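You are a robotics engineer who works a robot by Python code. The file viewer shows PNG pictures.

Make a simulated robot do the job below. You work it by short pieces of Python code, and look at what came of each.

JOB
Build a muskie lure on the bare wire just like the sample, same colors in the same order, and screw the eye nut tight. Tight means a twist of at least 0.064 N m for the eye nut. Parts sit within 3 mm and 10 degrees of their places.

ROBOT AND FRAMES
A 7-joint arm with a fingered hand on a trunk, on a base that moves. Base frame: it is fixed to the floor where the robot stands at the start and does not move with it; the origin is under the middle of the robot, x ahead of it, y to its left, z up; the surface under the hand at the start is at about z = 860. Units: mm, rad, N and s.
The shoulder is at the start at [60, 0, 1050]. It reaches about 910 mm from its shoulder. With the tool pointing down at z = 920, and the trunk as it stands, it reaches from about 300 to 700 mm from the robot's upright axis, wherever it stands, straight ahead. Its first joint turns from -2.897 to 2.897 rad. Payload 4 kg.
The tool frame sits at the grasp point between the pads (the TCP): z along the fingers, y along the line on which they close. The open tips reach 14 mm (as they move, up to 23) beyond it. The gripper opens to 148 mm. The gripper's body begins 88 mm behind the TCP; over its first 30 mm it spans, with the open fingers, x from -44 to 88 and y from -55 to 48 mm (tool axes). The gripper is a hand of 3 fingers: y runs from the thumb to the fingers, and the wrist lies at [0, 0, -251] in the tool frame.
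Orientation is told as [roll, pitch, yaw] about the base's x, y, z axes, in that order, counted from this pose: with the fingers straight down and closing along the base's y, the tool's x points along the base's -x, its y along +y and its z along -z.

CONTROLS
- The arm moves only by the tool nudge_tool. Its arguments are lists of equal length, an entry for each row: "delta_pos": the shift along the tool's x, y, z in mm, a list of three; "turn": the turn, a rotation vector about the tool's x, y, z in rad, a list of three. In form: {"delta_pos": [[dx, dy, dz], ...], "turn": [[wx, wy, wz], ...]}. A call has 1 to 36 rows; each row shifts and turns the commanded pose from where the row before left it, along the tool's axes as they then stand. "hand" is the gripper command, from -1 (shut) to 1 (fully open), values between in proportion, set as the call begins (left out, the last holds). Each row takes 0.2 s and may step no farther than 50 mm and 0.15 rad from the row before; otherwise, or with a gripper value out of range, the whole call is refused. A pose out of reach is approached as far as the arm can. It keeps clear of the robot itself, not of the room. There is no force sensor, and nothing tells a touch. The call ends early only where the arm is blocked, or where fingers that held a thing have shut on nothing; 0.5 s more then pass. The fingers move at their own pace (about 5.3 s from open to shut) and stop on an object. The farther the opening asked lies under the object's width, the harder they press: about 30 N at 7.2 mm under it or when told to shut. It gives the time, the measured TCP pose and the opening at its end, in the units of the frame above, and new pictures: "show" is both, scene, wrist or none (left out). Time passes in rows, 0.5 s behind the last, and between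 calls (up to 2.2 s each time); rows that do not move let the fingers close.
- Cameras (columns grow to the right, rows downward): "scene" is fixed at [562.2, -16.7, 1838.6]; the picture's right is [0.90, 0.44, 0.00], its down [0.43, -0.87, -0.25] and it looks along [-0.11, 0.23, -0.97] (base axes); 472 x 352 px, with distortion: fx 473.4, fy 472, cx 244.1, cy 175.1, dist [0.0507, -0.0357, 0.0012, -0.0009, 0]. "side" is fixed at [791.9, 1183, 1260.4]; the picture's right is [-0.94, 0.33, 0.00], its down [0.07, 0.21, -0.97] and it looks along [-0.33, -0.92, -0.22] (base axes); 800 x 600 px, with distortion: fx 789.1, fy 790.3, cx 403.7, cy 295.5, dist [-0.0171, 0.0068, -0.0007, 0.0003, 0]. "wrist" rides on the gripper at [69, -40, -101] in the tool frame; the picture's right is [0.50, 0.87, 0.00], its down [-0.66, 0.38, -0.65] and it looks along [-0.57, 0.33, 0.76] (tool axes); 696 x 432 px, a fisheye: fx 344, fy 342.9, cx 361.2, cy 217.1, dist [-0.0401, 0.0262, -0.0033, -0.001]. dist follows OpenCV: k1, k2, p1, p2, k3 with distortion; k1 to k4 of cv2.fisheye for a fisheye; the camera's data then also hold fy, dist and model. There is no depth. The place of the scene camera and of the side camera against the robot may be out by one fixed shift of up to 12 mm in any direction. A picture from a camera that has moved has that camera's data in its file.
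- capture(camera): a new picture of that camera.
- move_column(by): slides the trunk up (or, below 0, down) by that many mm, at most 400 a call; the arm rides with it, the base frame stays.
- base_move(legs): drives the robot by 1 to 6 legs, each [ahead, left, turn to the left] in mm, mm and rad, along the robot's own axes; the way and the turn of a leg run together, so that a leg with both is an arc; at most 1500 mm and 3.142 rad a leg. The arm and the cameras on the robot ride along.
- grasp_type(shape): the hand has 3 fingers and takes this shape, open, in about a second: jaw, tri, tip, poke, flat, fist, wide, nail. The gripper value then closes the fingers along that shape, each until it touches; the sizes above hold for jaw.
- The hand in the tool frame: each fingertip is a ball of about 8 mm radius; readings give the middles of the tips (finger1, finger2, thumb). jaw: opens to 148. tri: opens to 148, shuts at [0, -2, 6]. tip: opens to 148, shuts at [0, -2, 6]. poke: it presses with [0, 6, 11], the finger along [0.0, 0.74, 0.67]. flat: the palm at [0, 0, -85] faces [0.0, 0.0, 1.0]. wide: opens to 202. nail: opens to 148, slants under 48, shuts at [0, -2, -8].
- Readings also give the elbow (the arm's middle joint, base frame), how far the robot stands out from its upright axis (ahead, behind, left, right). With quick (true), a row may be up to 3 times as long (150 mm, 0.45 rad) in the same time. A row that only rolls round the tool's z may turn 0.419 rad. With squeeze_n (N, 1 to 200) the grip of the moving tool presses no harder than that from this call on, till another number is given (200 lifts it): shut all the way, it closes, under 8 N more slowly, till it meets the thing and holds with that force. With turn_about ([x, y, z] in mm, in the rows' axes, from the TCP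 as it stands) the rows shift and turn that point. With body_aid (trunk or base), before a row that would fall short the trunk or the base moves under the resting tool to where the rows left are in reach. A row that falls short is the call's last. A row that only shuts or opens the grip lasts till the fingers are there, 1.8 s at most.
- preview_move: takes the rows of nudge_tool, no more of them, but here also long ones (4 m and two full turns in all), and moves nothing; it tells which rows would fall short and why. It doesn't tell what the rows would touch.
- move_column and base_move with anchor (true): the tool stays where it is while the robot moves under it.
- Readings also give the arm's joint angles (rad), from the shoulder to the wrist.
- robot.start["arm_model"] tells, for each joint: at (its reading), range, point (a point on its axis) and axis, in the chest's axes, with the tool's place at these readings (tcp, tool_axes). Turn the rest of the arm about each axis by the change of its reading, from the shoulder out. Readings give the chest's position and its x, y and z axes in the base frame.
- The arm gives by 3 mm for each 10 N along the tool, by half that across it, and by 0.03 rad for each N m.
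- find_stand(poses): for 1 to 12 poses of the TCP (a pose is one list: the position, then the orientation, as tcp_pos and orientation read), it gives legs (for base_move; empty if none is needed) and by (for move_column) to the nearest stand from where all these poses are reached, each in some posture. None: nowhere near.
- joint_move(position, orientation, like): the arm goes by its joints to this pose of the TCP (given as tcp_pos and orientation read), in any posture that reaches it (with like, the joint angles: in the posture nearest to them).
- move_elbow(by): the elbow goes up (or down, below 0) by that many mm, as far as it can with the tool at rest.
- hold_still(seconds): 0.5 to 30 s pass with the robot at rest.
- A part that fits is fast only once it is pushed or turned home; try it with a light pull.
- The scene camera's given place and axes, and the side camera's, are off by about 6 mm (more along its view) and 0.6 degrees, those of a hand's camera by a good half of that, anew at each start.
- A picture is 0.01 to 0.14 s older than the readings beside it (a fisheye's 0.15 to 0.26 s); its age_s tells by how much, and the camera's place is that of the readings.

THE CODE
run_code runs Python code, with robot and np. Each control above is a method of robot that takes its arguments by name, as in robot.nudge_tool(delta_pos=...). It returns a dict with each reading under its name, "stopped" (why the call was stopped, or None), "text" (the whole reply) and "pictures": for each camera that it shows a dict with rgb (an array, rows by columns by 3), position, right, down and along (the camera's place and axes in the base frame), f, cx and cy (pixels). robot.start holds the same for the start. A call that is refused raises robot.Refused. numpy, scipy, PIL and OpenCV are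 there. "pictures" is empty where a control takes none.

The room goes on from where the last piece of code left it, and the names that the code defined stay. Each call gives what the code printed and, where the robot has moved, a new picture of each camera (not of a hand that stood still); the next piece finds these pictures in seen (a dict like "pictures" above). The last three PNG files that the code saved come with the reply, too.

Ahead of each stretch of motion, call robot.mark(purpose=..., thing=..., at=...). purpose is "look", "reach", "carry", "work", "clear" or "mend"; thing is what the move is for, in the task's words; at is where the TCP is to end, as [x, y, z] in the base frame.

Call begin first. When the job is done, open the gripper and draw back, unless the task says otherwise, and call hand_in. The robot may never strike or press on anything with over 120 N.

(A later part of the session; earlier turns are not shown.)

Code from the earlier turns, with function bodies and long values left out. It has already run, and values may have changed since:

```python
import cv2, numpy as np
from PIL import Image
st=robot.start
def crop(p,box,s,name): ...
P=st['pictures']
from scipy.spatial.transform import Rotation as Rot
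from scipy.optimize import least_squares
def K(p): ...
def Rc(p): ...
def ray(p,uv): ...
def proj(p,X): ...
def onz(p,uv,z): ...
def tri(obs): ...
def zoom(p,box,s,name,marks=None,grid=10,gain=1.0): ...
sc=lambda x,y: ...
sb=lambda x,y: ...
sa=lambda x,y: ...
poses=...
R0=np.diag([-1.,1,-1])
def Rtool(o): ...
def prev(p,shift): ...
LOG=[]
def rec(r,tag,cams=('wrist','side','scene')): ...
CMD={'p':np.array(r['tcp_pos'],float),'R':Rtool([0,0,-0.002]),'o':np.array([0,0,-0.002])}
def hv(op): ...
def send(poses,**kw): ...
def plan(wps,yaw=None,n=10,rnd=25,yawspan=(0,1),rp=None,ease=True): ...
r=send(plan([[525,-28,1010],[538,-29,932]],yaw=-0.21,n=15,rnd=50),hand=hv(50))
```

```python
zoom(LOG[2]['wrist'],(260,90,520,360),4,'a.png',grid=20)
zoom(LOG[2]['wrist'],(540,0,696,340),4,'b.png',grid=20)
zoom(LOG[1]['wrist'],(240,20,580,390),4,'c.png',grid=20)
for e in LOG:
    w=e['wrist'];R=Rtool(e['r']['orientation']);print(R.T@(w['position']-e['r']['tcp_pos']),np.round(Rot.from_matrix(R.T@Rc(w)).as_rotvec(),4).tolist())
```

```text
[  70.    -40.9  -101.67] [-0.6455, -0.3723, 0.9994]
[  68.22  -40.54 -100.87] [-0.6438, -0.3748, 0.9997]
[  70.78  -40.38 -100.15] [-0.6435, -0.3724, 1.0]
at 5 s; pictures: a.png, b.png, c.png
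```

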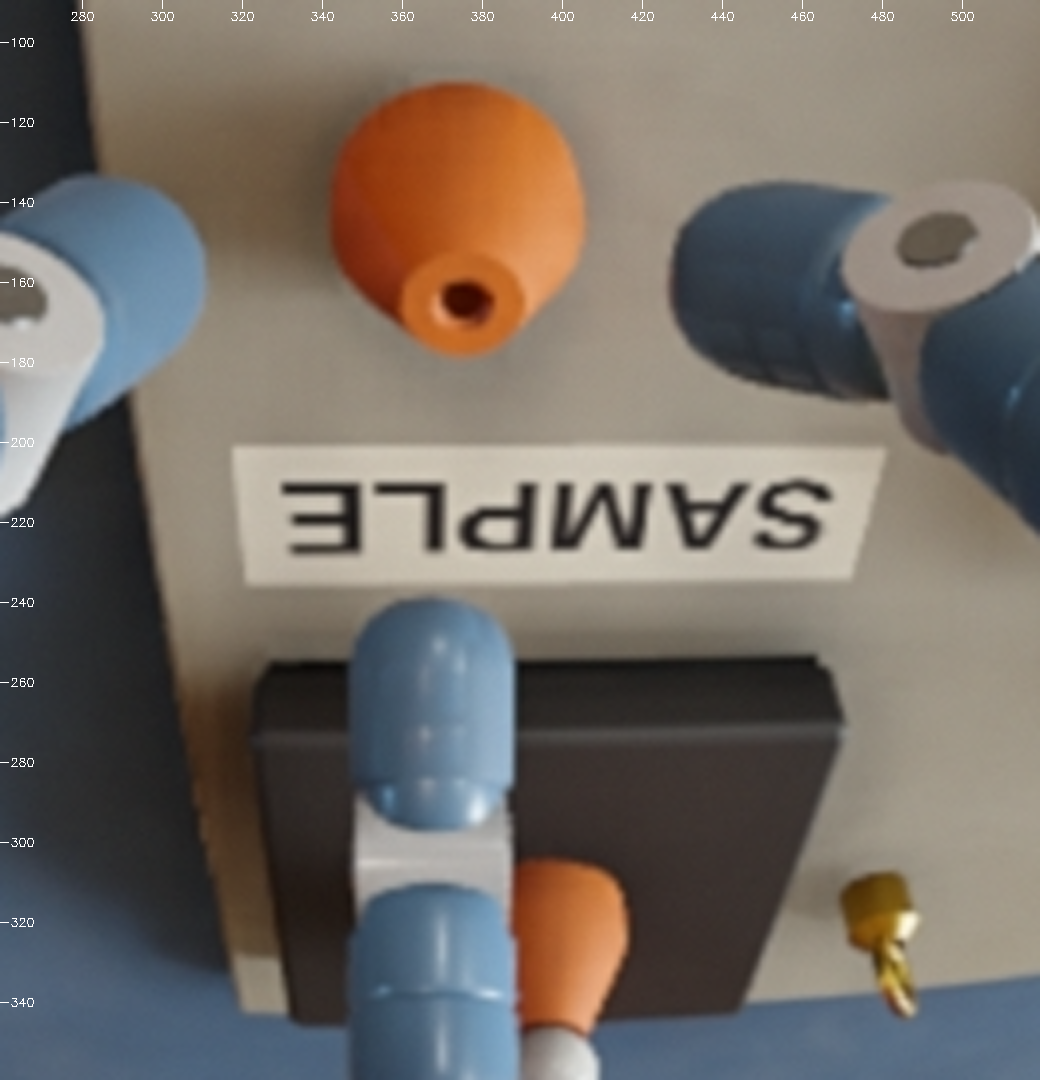

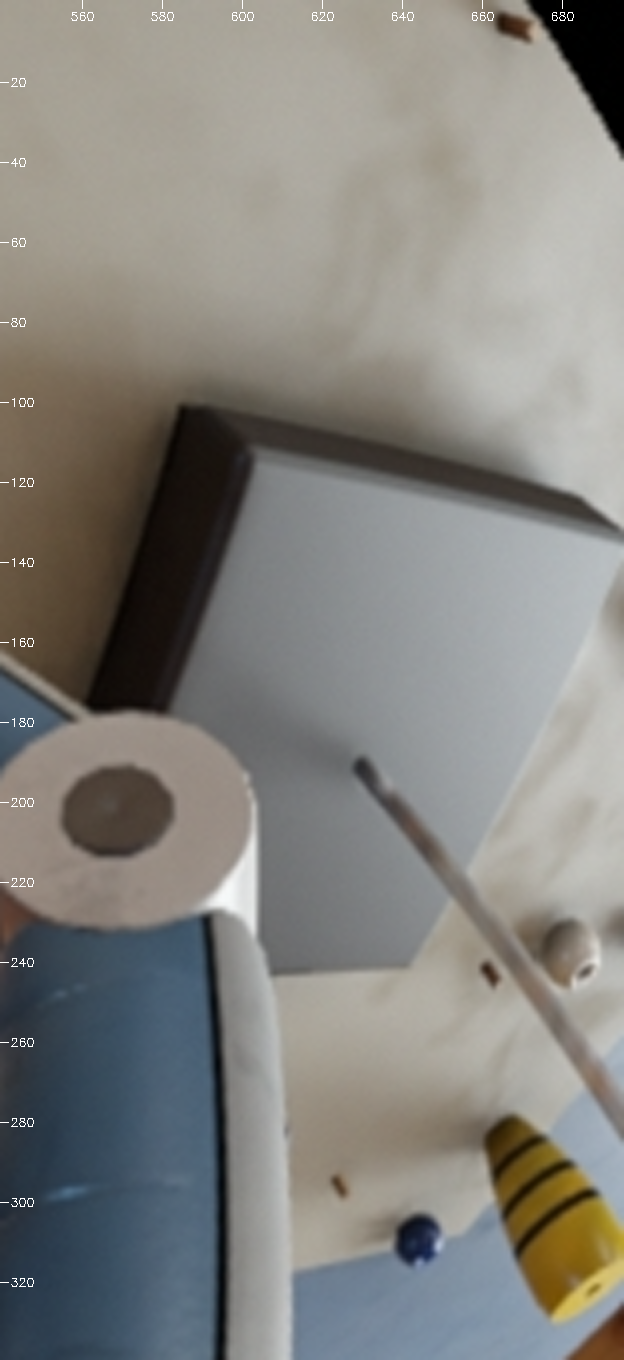

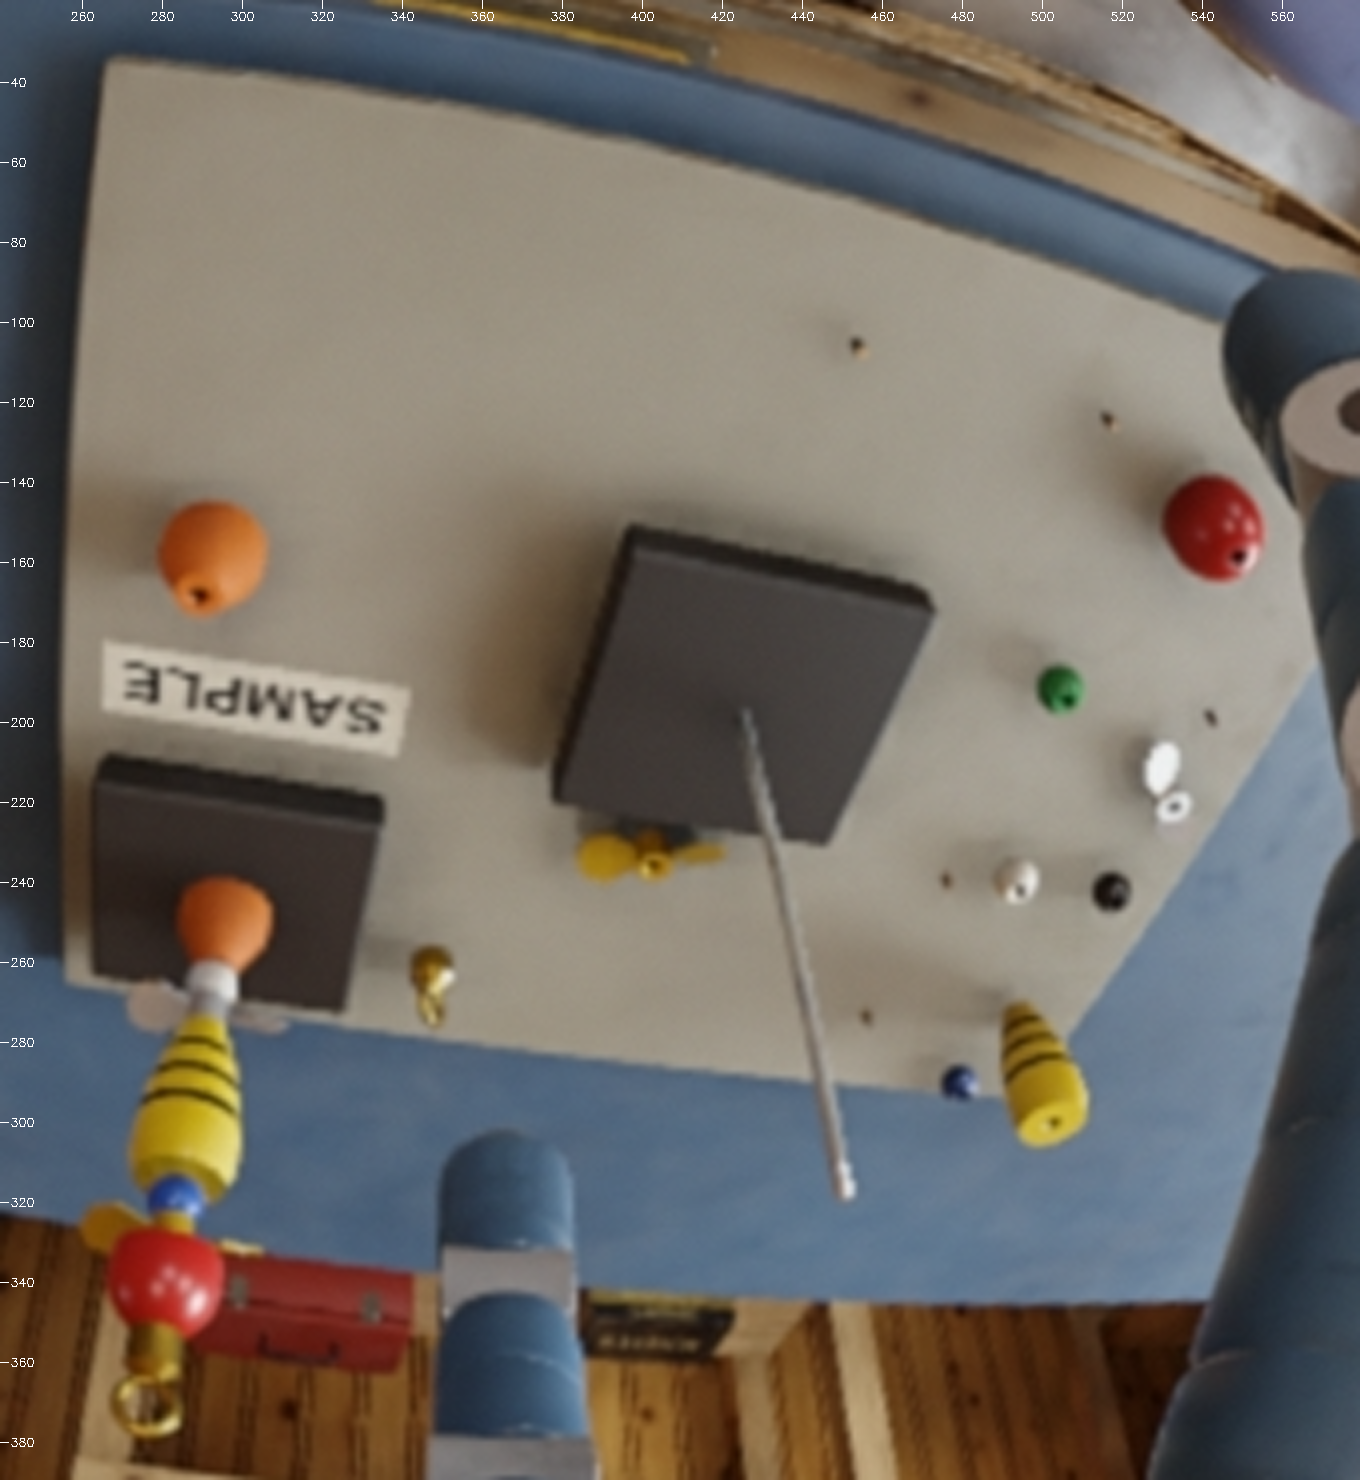

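```python
def Z(box,s,d): return {k:np.array([(v[0]+.5)/s-.5+box[0],(v[1]+.5)/s-.5+box[1]]) for k,v in d.items()}
OBS={}
OBS[0]=Z((310,170),4,dict(orange=(248,171),La=(125,197),Lb=(404,239),Lc=(386,296),Ld=(111,254),sSW=(632,132),sNW=(862,175),sNE=(749,366),sSE=(525,337),wb=(701,266),green=(948,231),white=(890,384),black=(964,392),blue=(817,551),yellow=(908,590),gold=(595,382),silver=(1024,325),wt=(837,692),pD=(831,386),pE=(746,498),bSE=(29,487)))
OBS[1]=Z((240,20),4,dict(orange=(200,595),La=(104,641),Lb=(411,689),Lc=(399,757),Ld=(102,708),sNW=(936,608),sNE=(828,845),sSE=(556,802),sSW=(638,549),wb=(745,713),green=(1060,689),white=(1017,881),black=(1111,891),blue=(959,1082),yellow=(1053,1122),gold=(653,864),silver=(1174,806),wt=(846,1193),red=(1239,556),pA=(858,347),pB=(1109,421),pC=(1211,718),pD=(947,881),pE=(867,1018),bSW=(108,58),bSE=(65,982)))
OBS[2]={**Z((260,90),4,dict(orange=(463,304),La=(231,447),Lb=(887,450),Lc=(852,579),Ld=(246,585),bSE=(241,1012))),**Z((540,0),4,dict(sSW=(253,455),sNE=(410,966),wb=(364,767),white=(571,953),blue=(419,1239),pD=(490,974),pE=(340,1186),pA=(518,27),yellow=(594,1288)))}
OBS['scene']=Z((150,100),5,dict(La=(505,1106),Lb=(540,845),Lc=(610,854),Ld=(577,1116),green=(485,323),white=(697,292),black=(706,193),blue=(993,254),pA=(220,550),pB=(253,351),pC=(508,171),pD=(709,356),pE=(901,381),pF=(287,164),bNW=(214,60),bNE=(1037,166),bSE=(948,1212),bSW=(30,1076),orange=(409,1003),red=(320,227),yellow=(916,176),silver=(591,175),gold=(694,624),wb=(509,575),wt=(517,493),sNE=(646,485),sNW=(406,452),sSW=(371,686),sSE=(616,719)))
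OBS['side']=Z((270,320),5,dict(green=(728,406),white=(524,506),black=(633,562),blue=(177,674),pA=(748,250),pB=(930,324),pC=(897,496),pD=(438,498),pE=(168,573),pF=(1137,408),Lb=(167,267),Lc=(84,287),bSW=(450,87),orange=(172,104),red=(993,312),yellow=(353,427),silver=(790,494),gold=(184,349),wb=(425,277),bNE=(218,795),sNE=(378,362),sNW=(659,289),sSW=(466,205),sSE=(190,269)))
OBS['side']['bNW']=np.array([540.3,407.3]);OBS['side']['wt']=np.array([352.9,254.4])
def adj(p,v):
    q=dict(p);R=Rc(p);q['position']=p['position']+R@v[:3];R=R@Rot.from_rotvec(v[3:]).as_matrix()
    q['right'],q['down'],q['along']=R.T;return q
TOOLCAM=dict(LOG[0]['wrist']);TOOLCAM['position']=np.array([69.28,-40,-101.]);TOOLCAM['right'],TOOLCAM['down'],TOOLCAM['along']=Rot.from_rotvec([-0.6443,-0.3731,0.9997]).as_matrix().T
print(TOOLCAM['right'].tolist(),TOOLCAM['along'].tolist())
from scipy.ndimage import map_coordinates,gaussian_filter
def edges(img,uv,nrm,rng=3,sig=0.6,wts=None):
    im=gaussian_filter(img.astype(float),(sig,sig,0));t=np.arange(-rng,rng+.01,.1)
    Q=uv[:,None,:]+t[None,:,None]*nrm[:,None,:]
    pr=np.stack([map_coordinates(im[...,c],[Q[...,1],Q[...,0]],order=3,mode='nearest') for c in range(3)],-1)
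    g=np.gradient(pr,axis=1)*10
    g=np.linalg.norm(g,axis=-1) if wts is None else g@np.array(wts,float)
    i=g.argmax(1);ok=(i>0)&(i<len(t)-1)
    return uv+t[i][:,None]*nrm,g[np.arange(len(i)),i]*ok
def sph_contour(cam,c,rad,ang):
    d=np.array(c)-cam['position'];D=np.linalg.norm(d);d/=D
    a=np.array(cam['right'])-d*(d@cam['right']);a/=np.linalg.norm(a);b=np.cross(d,a);s=rad/D
    return proj(cam,cam['position']+100*(np.sqrt(1-s*s)*d+s*(np.cos(ang)[:,None]*a+np.sin(ang)[:,None]*b)))
ms=[]
for i in (1,2):
    m=np.vstack([sph_contour(TOOLCAM,t,9,np.linspace(0,6.28,40)) for t in LOG[i]['r']['fingertips']])
    zoom(LOG[i]['wrist'],(100,70,620,350),3,'ab'[i-1]+'.png',marks=m,grid=20)
```

```text
[0.5006962736315927, 0.8656221158302582, 0.0012625992968935407] [-0.5661736047360908, 0.3263841440398846, 0.7569153452133818]
at 5 s; pictures: a.png, b.png
```

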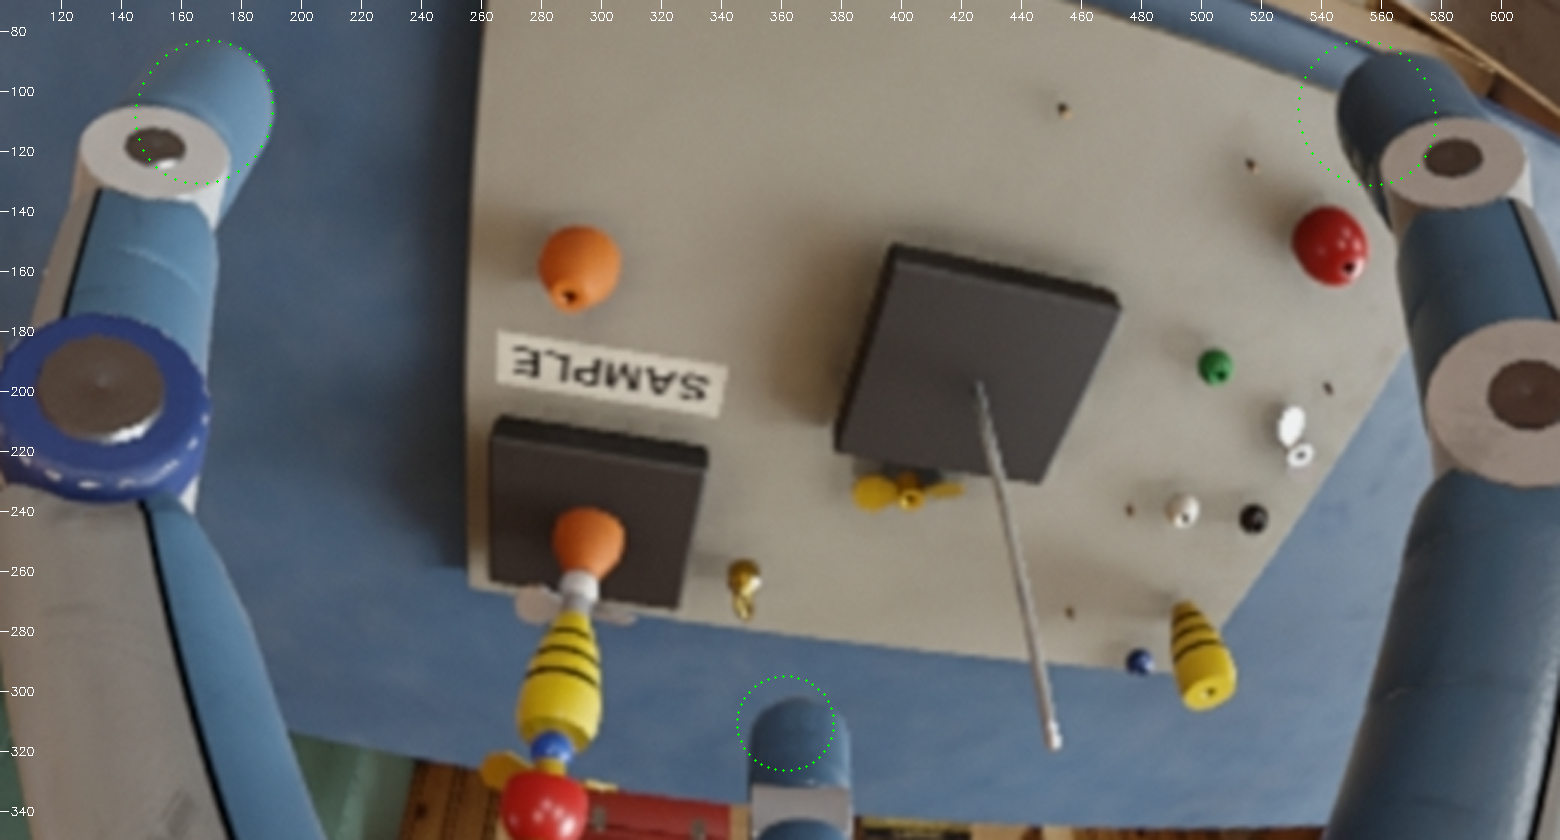

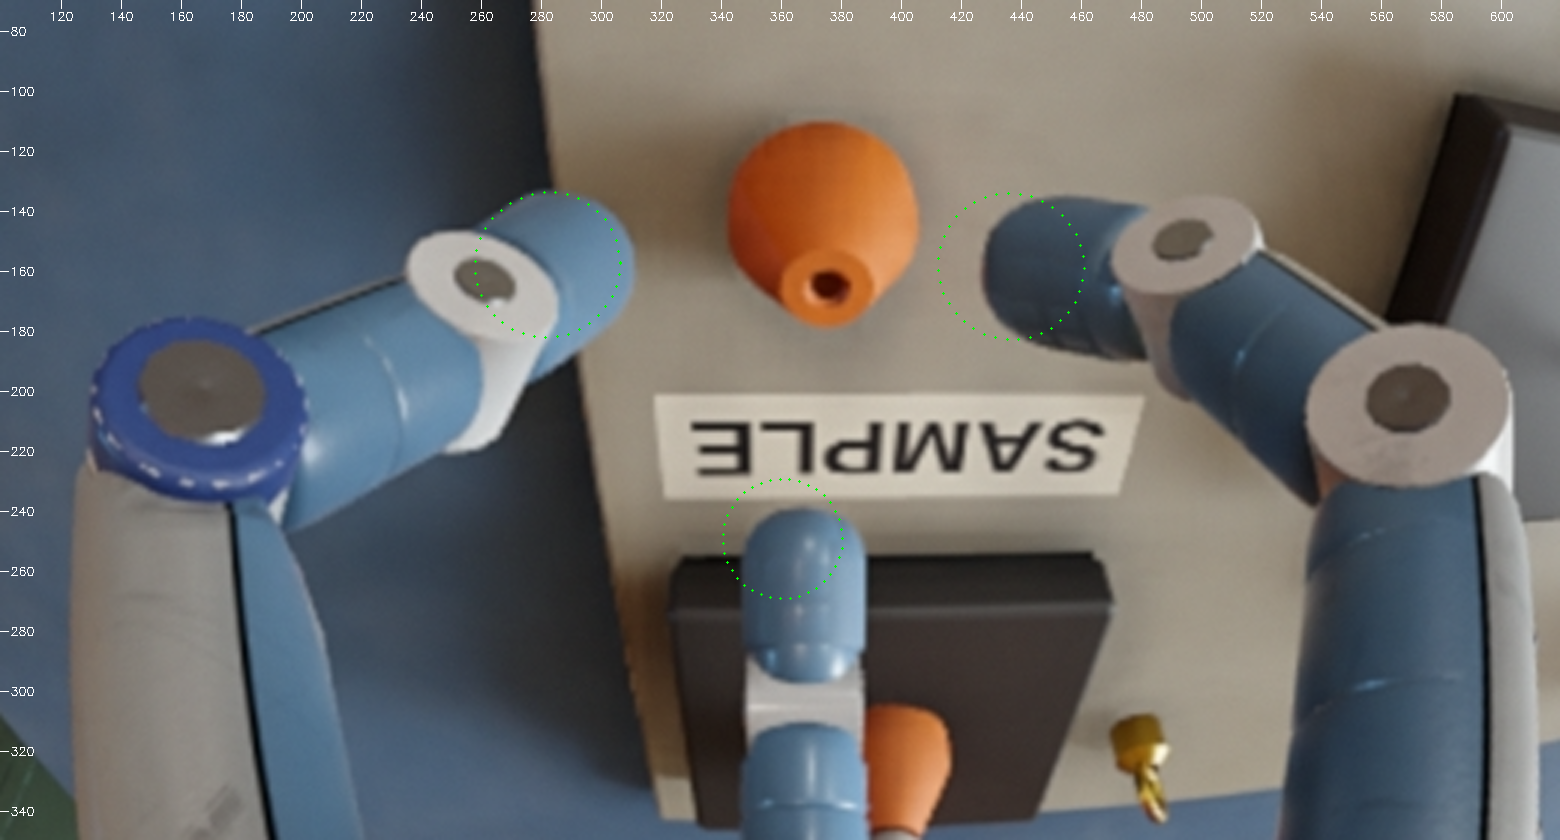

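```python
def fit_ball(pic,uv,rpx,a0=0,a1=360,rng=3,n=60,ming=4):
    cam=dict(pic);cam['position']=np.zeros(3)
    x=np.array([uv[0],uv[1],rpx/cam['f']*100]);ang=np.radians(np.linspace(a0,a1,n))
    for it in range(4):
        c=sph_contour(cam,ray(cam,x[:2])*100,x[2],ang);nr=c-x[:2];nr/=np.linalg.norm(nr,axis=1)[:,None]
        E,g=edges(pic['rgb'],c,nr,rng if it<2 else 1.5);E=E[g>ming]
        D=np.array([ray(cam,q) for q in E])
        f=lambda x:(np.arccos(np.clip(D@ray(cam,x[:2]),-1,1))-np.arcsin(x[2]/100))*cam['f']
        s=least_squares(f,x,loss='soft_l1',f_scale=.3,diff_step=1e-4);x=s.x
    return x,E,np.std(s.fun)
TIPS=[]
for i,k,uv,rp,a0,a1 in [(1,2,(167,107),23,-120,20),(1,0,(568,110),23,160,300),(1,1,(366,318),16,180,360),(2,2,(286,158),25,-110,50),(2,0,(452,160),25,110,270),(2,1,(367.5,259.5),20.5,180,360)]:
    x,E,sd=fit_ball(LOG[i]['wrist'],uv,rp,a0,a1,ming=2);print(i,k,x,len(E),sd);TIPS.append((i,k,x))
LM={k:tri([(P[c],OBS[c][k]) for c in ('scene','side') if k in OBS[c]]+[(LOG[i]['wrist'],OBS[i][k]) for i in (0,1,2) if k in OBS[i]])[0] for k in OBS['scene']}
def BA(verbose=True):
    global LM,MOUNT,CAMS,TC,SIDE,SCENE
    names=list(LM);views=[v for v in OBS if isinstance(v,int)]
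    def unpack(x):
        m=x[:6];cs=x[6:12];cd=x[12:18];tp=x[18:21];V=x[21:21+6*len(views)].reshape(-1,6);L=dict(zip(names,x[21+6*len(views):].reshape(-1,3)))
        cams={'scene':adj(P['scene'],cs),'side':adj(P['side'],cd)}
        for v,d in zip(views,V):cams[v]=adj(adj(LOG[v]['wrist'],d),m)
        return m,cs,cd,tp,V,L,cams
    def f(x):
        m,cs,cd,tp,V,L,cams=unpack(x);res=[]
        for v,o in OBS.items():
            ks=list(o);sg=np.array([1.0 if k[0] in 'sb' and k[1].isupper() else .4 for k in ks])
            res.append(((proj(cams[v],np.array([L[k] for k in ks]))-np.array([o[k] for k in ks]))/sg[:,None]).ravel())
        tc=adj(TOOLCAM,m)
        for i,k,b in TIPS:
            t=np.array(LOG[i]['r']['fingertips'][k],float);t[:2]*=1+tp[0]/np.linalg.norm(t[:2]);t[2]+=tp[1]
            res.append((proj(tc,t)-b[:2])/1.2);res.append([((9+tp[2])/np.linalg.norm(t-tc['position'])*100-b[2])/.15])
        res+= [m/[3,3,3,.006,.006,.006],cs/[9,9,12,.011,.011,.011],cd/[9,9,12,.011,.011,.011],tp/[1,1,1],(V/[.6,.6,.6,.002,.002,.002]).ravel()]
        for grp,s in ((['La','Lb','Lc','Ld','bNW','bNE','bSE','bSW'],.5),(['green','white','black','blue'],.1),(['pA','pB','pC','pD','pE','pF'],.4),(['sNE','sNW','sSE','sSW','wb'],.5),(['gold','silver'],.2)):
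            z=np.array([L[k][2] for k in grp]);res.append((z-z.mean())/s)
        res.append((L['wt'][:2]-L['wb'][:2])/.2)
        return np.concatenate(res)
    x0=np.r_[np.zeros(21+6*len(views)),np.array([LM[k] for k in names]).ravel()]
    s=least_squares(f,x0,x_scale='jac',loss='soft_l1',f_scale=2.)
    m,cs,cd,tp,V,LM,CAMS=unpack(s.x);MOUNT=m;TC=adj(TOOLCAM,m);SIDE=CAMS['side'];SCENE=CAMS['scene']
    sc_=[1,1,1,1e3,1e3,1e3]
    print('rms',np.sqrt(np.mean(s.fun**2)),'mount',m*sc_,'TC',TC['position'],'scene',cs*sc_,'side',cd*sc_,'tp',tp);print(V*sc_)
    if verbose:
        for k in names:print(k,LM[k],end='; ')
    for v,o in OBS.items():
        for k in o:
            d=proj(CAMS[v],LM[k])-o[k]
            if np.linalg.norm(d)>1.2:print('big',v,k,d)
BA()
```

```text
1 2 [165.79 108.43   7.26] 60 0.319120263524092
1 0 [568.06 110.58   6.76] 56 0.2681477767255103
1 1 [366.06 318.77   4.91] 59 0.4058027545342918
2 2 [285.03 159.32   7.55] 60 0.3691204789160774
2 0 [451.22 160.12   7.18] 60 0.22073107882400228
2 1 [367.46 259.25   6.11] 60 0.39971223719179244
rms 0.529163823650343 mount [-3.16 -1.37  1.9   4.77  0.95  0.9 ] TC [ 67.52 -42.63 -98.67] scene [ 4.56 -7.19  5.14 -5.77 -4.87  1.23] side [-3.59  4.66  4.46  0.57 -1.48 -4.19] tp [ 1.93 -0.33  0.33]
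[[ 0.07 -0.11  0.29  0.47 -0.09  0.05]
 [ 0.12 -0.56 -0.47  1.29  0.45 -0.54]
 [-0.09  0.75  0.14 -2.25 -0.61  0.47]]
La [590.4  -45.21 871.06]; Lb [559.07  50.22 871.3 ]; Lc [585.76  59.65 870.92]; Ld [617.12 -36.39 871.02]; green [444.27 233.65 877.92]; white [518.11 284.69 877.92]; black [503.16 326.48 877.9 ]; blue [622.64 355.27 877.91]; pA [388.65  99.44 874.35]; pB [362.28 180.04 874.23]; pC [422.45 299.53 874.18]; pD [534.54 262.87 874.18]; pE [610.58 288.18 874.09]; pF [335.61 260.86 874.07]; bNW [285.08 290.84 870.84]; bNE [624.49 403.3  870.9 ]; bSE [758.74  -4.62 870.98]; bSW [ 418.37 -116.44  870.87]; orange [539.88 -27.47 899.62]; red [366.91 235.33 896.7 ]; yellow [578.93 351.53 930.75]; silver [456.43 310.32 882.82]; gold [576.28 154.86 882.69]; wb [502.68 138.71 890.55]; wt [ 502.76  138.6  1065.6 ]; sNE [533.56 198.63 889.89]; sNW [440.22 166.02 889.83]; sSW [471.21  76.59 890.02]; sSE [563.86 106.52 889.89]; big side bSW [ 1.3  -0.26]
at 5 s; pictures: none, as the robot has not moved
```

```python
def circ(c,r,n=48,ax=None):
    a=np.linspace(0,2*np.pi,n,endpoint=False);return np.array(c)+r*np.c_[np.cos(a),np.sin(a),0*a]
def profile_side(pic,cam,xy,zs,r0,wts=None,rng=3):
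    d=np.r_[np.array(xy)-cam['position'][:2],0];d/=np.linalg.norm(d);l=np.array([d[1],-d[0],0]);out=[]
    for z,rr in zip(zs,np.broadcast_to(r0,len(zs))):
        c=np.r_[xy,z];uv=proj(cam,np.array([c-l*rr,c+l*rr]));n=(uv[1]-uv[0]);s=np.linalg.norm(n)/(2*rr);n/=np.linalg.norm(n)
        E,g=edges(pic['rgb'],uv,np.array([-n,n]),rng,wts=wts);u=(E-proj(cam,c))@n/s
        out.append([z,u.mean(),(u[1]-u[0])/2,*g])
    return np.array(out),l
o=LM['orange'];cam=CAMS[2]
m=np.vstack([proj(cam,circ([o[0],o[1],z],rr)) for z,rr in [(871,15),(879,15),(899.6,6.7),(899.6,2.8)]])
a=zoom(LOG[2]['wrist'],(330,100,420,190),10,None,marks=m)
m=np.vstack([proj(SIDE,circ([o[0],o[1],z],rr,24)) for z,rr in [(871,15),(879,15),(899.6,6.7)]])
b=zoom(P['side'],(290,335,320,365),30,None,marks=m)
Image.fromarray(np.hstack([a,b])).save('a.png')
print(profile_side(P['side'],SIDE,LM['wb'][:2],np.arange(900,1066,12),2.2,rng=1.5)[0])
zoom(LOG[2]['side'],(255,220,370,370),8,'b.png')
```

```text
[[ 900.      0.21    1.56  141.42  140.67]
 [ 912.      0.28    1.34  116.36   68.95]
 [ 924.      0.28    1.2   112.76   70.5 ]
 [ 936.      0.21    1.14  108.8    81.  ]
 [ 948.      0.14    1.21  122.62  117.75]
 [ 960.      0.14    1.21  114.36   97.94]
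 [ 972.      0.14    1.21  106.31  106.21]
 [ 984.      0.07    1.43  102.59   97.98]
 [ 996.      0.07    1.43  108.8    97.34]
 [1008.      0.14    1.36  102.63   92.61]
 [1020.      0.14    1.36  109.36   92.53]
 [1032.      0.21    1.43  127.76  107.44]
 [1044.      0.21    1.44  159.59  173.57]
 [1056.      0.21    1.58  167.28  185.66]]
at 5 s; pictures: a.png, b.png
```

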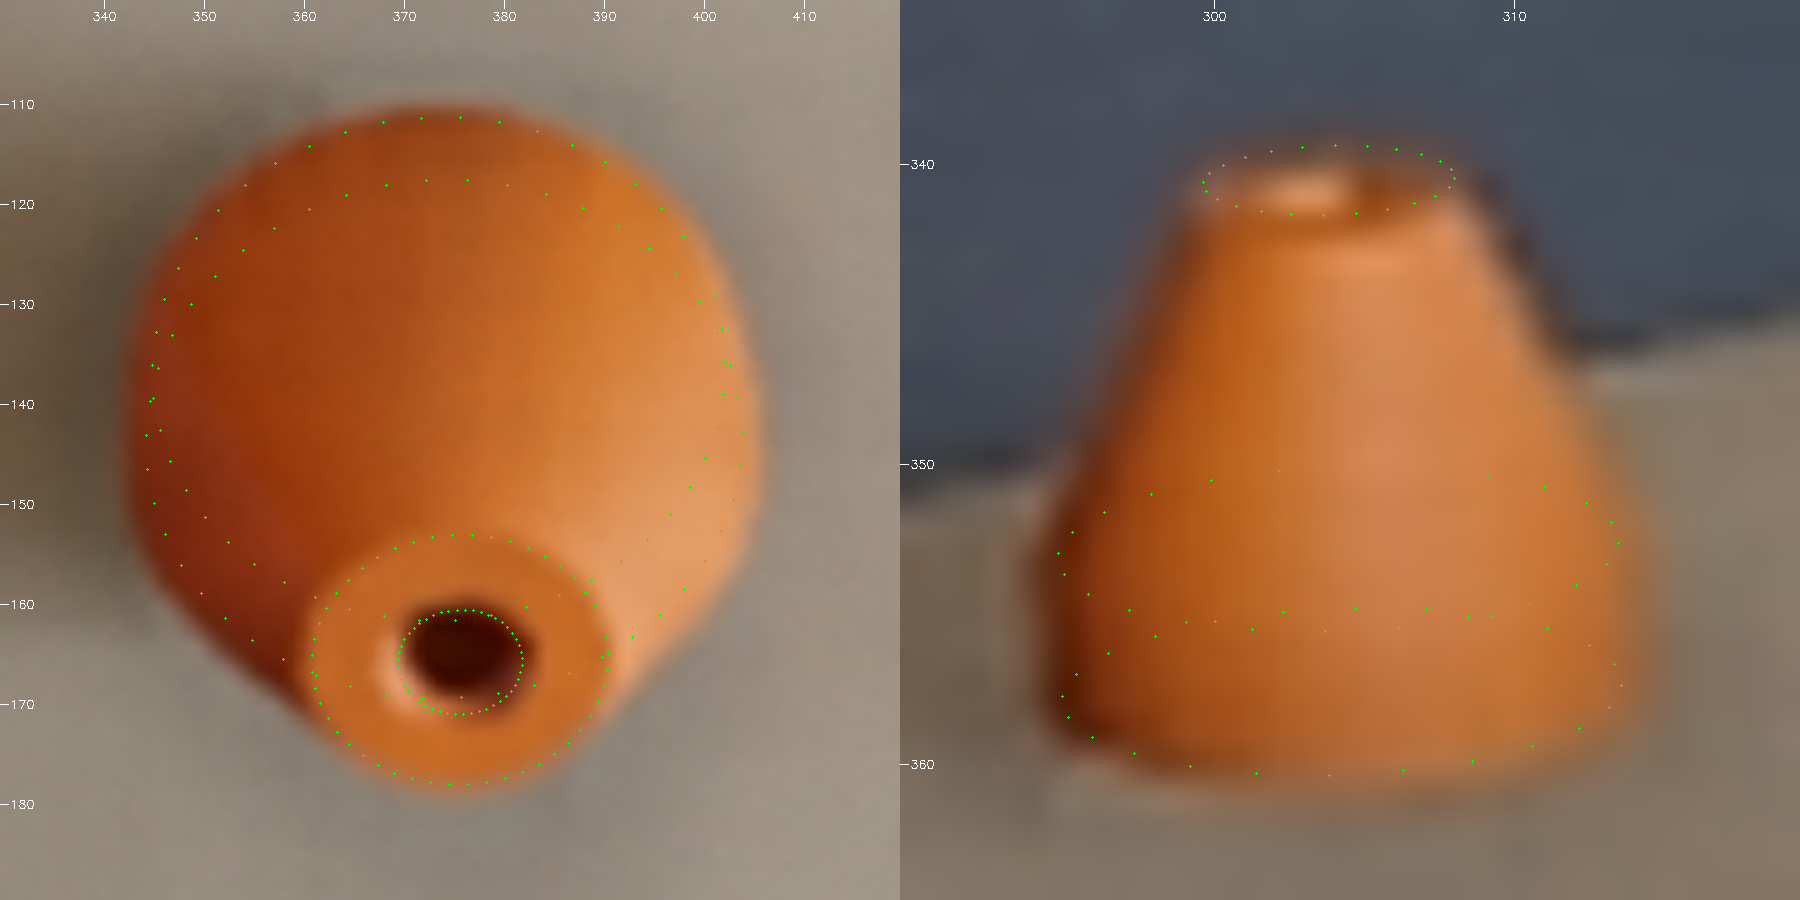

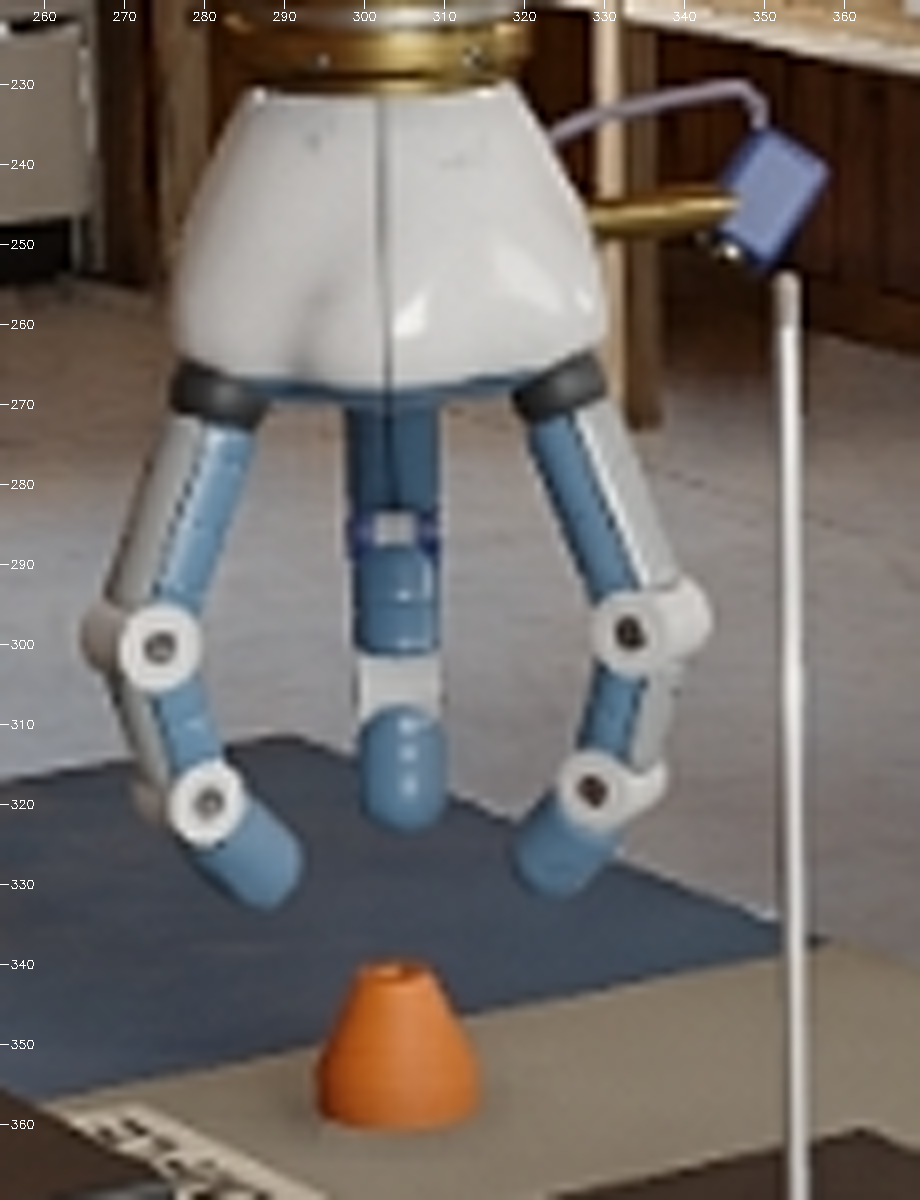

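```python
def toolpose(cam):
    R=Rc(cam)@Rc(TC).T;return cam['position']-R@TC['position'],R
def rpy(R): return Rot.from_matrix(R@R0.T).as_euler('xyz')
p,R=toolpose(CAMS[2]);print(p,rpy(R).tolist(),p-CMD['p'])
OFF=p-CMD['p']
tgt=np.array([LM['orange'][0],LM['orange'][1],886.7])
r=send(plan([tgt-OFF],n=6),hand=hv(42))
e=rec(r,'at orange')
```

```text
[538.55 -31.56 933.14] [0.000680082292423112, 0.003968528033190033, -0.2087962259736396] [ 0.55 -2.56  1.14]
cmd [539.34 -24.91 885.56] [0.0, 0.0, -0.21] meas-cmd [ 0.06 -0.69  2.04]
3 at orange stopped None t 6.5 tcp [539.4, -25.6, 887.6] [0.0, 0.004, -0.208] open 40.1 [[25.4, 14.5, 5.9], [-24.8, 13.8, 6.5], [0.3, -29.4, 5.8]] q [0.124, 0.597, -0.227, 1.655, 0.161, 0.911, -1.778] chest [9.4, 116.7, 1050.1]
at 6 s; pictures: scene, wrist, side
```

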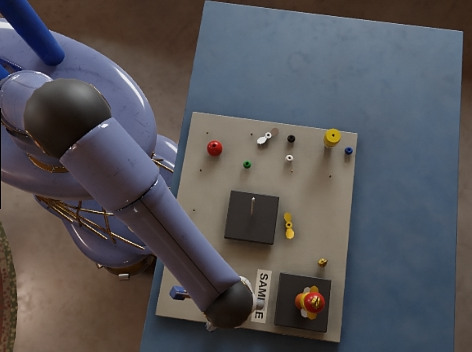

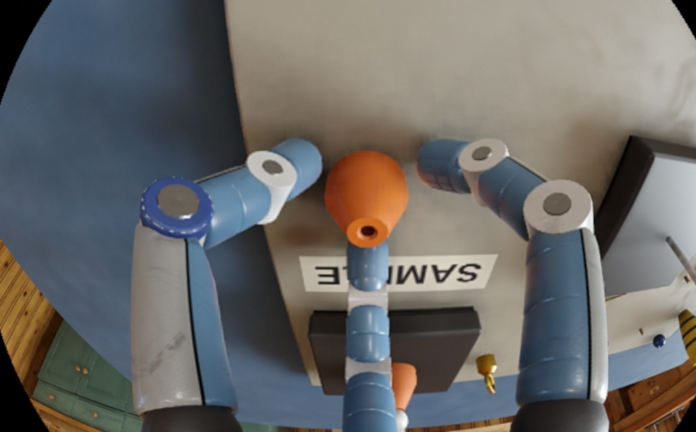

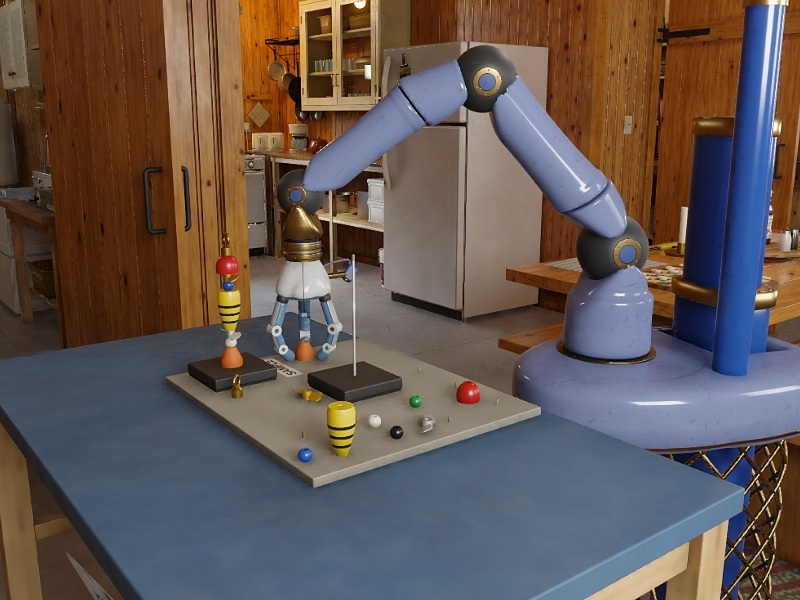

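```python
def wcam(e): return adj(e['wrist'],MOUNT)
def fit_rings(pic,cam,c0,rings,free=(0,1),ming=4,rng=3,show=None):
    # rings: (dz, radius, azimuth from, to) azimuth 0 = toward camera ; horizontal circles
    c=np.array(c0,float);free=list(free)
    for it in range(4):
        az=np.arctan2(*(cam['position']-c)[[1,0]]);Es=[]
        for dz,rr,a0,a1 in rings:
            a=az+np.radians(np.arange(a0,a1,6.));u=np.c_[np.cos(a),np.sin(a),0*a];t=np.c_[-np.sin(a),np.cos(a),0*a]
            X=c+[0,0,dz]+rr*u;uv=proj(cam,X);tt=proj(cam,X+.1*t)-uv;n=np.c_[tt[:,1],-tt[:,0]];n/=np.linalg.norm(n,axis=1)[:,None]
            E,g=edges(pic['rgb'],uv,n,rng if it<2 else 1.5);k=g>ming;Es.append(((X-c)[k],E[k],n[k]))
        A,E,N=[np.vstack([q[j] for q in Es]) for j in range(3)]
        def f(x):
            cc=c.copy();cc[free]+=x;return np.sum((proj(cam,cc+A)-E)*N,1)
        s=least_squares(f,np.zeros(len(free)),loss='soft_l1',f_scale=.3);c[free]+=s.x
    if show:
        m=proj(cam,c+A);u=m.mean(0);zoom(pic,(u[0]-60,u[1]-60,u[0]+60,u[1]+60),8,show,marks=m)
    return c,np.std(s.fun),len(E)
cam=wcam(e);p,R=toolpose(cam);print(p,rpy(R).tolist())
c0=onz(cam,(367.7,232.5),899.6);print(c0)
c,sd,n=fit_rings(e['wrist'],cam,c0,[(0,7,0,360),(-28.7,16,-70,70)],free=(0,1,2),show='a.png');print(c,sd,n,c-p)
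c,sd,n=fit_rings(e['wrist'],cam,c0,[(0,7,0,360),(-28.7,16,-70,70)]);print(c,sd,n,c-p)
zoom(e['wrist'],(270,220,696,400),4,'b.png',marks=proj(cam,np.array(list(LM.values()))),grid=20)
zoom(e['side'],(270,325,340,375),14,'c.png')
```

```text
[540.73 -25.59 886.9 ] [0.001535050516623851, 0.002299585061720011, -0.2069942554872265]
[541.67 -26.23 899.6 ]
[541.58 -26.57 899.92] 0.23527479606700907 83 [ 0.85 -0.98 13.01]
[541.81 -26.48 899.6 ] 0.20513950849808282 83 [ 1.08 -0.89 12.7 ]
at 6 s; pictures: a.png, b.png, c.png
```

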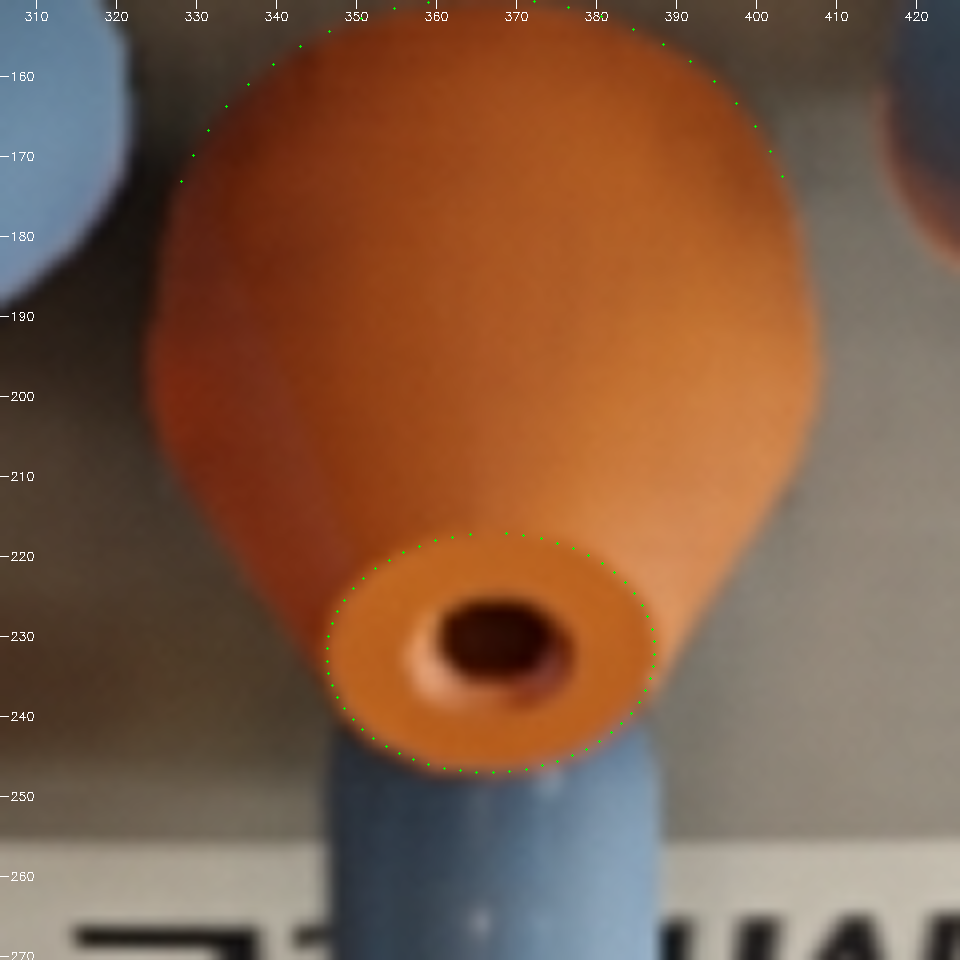

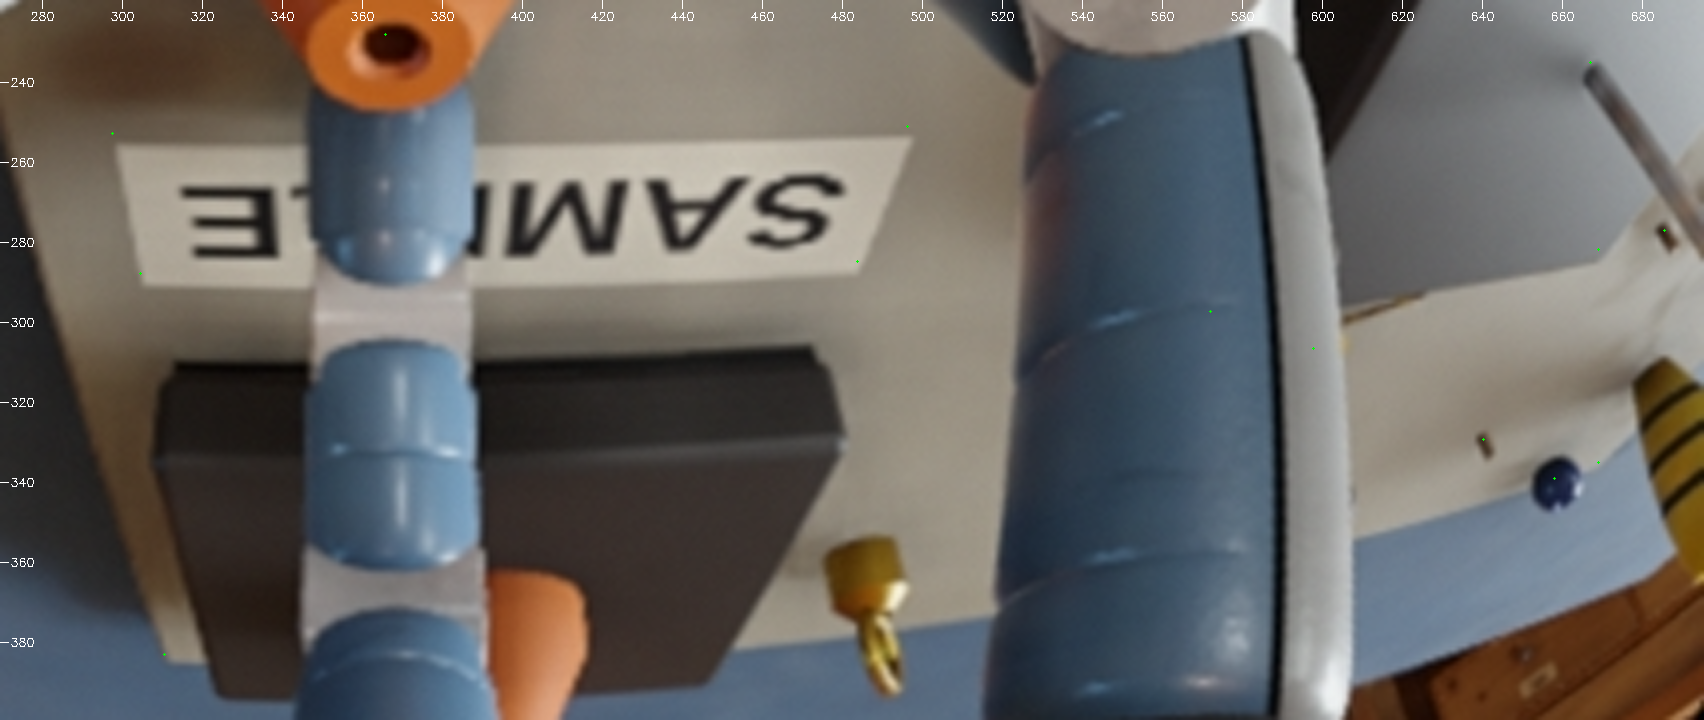

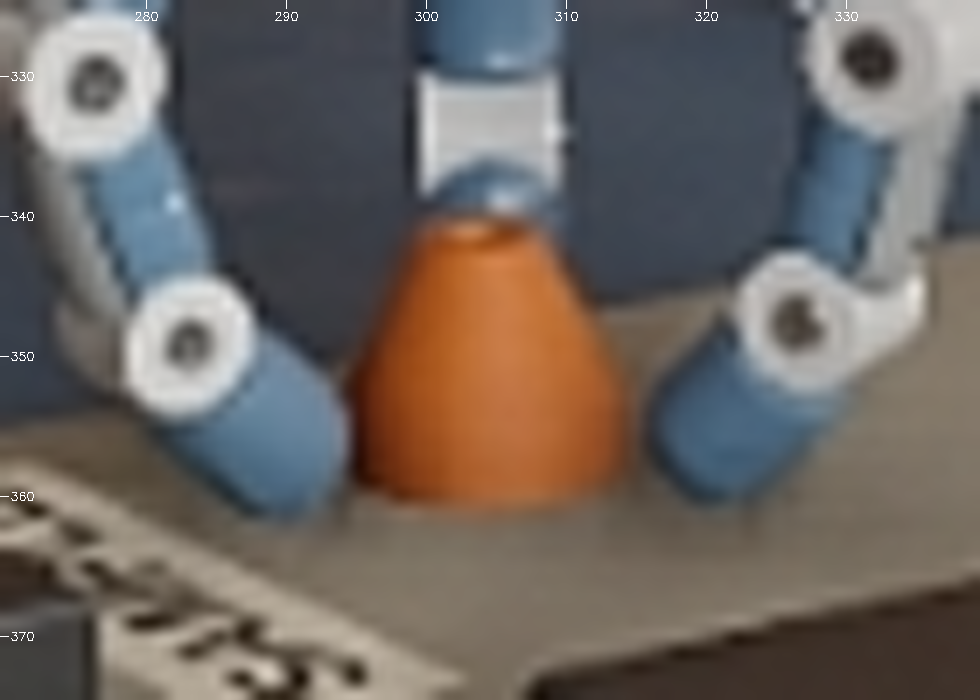

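```python
OBS[3]=Z((270,220),4,dict(La=(116,143),Lb=(914,136),Lc=(859,273),Ld=(142,286),bSE=(168,662),wb=(1593,73),sNE=(1598,261),pD=(1667,238),pE=(1485,445),blue=(1557,483)));OBS[3]['orange']=proj(cam,c)
q=CMD['p']+[0.7,-0.8,0]
r=send([(q,CMD['o']),(q,CMD['o'])],hand=-1,squeeze_n=8)
e=rec(r,'grip orange')
cam=wcam(e);p,R=toolpose(cam);print(p,rpy(R).tolist())
c,sd,n=fit_rings(e['wrist'],cam,p+[0,0,12.9],[(0,7,0,360),(-28.7,16,-70,70)],free=(0,1,2),show='a.png');print(c,sd,n,c-p)
zoom(e['side'],(270,325,340,375),14,'c.png')
```

```text
cmd [540.04 -25.71 885.56] [0.0, 0.0, -0.21] meas-cmd [-0.34 -0.29  2.44]
4 grip orange stopped None t 7.4 tcp [539.7, -26.0, 888.0] [0.002, 0.004, -0.208] open 24.8 [[18.8, 10.0, 7.0], [-19.9, 10.4, 6.0], [-0.2, -21.8, 6.8]] q [0.127, 0.599, -0.227, 1.651, 0.161, 0.915, -1.78] chest [9.2, 116.9, 1050.1]
[541.   -25.98 887.31] [0.0024898765840563747, 0.002733406828621998, -0.20685724901427688]
[540.76 -26.23 900.34] 0.29260057115941235 77 [-0.24 -0.25 13.03]
at 7 s; pictures: scene, wrist, side, a.png, c.png
```

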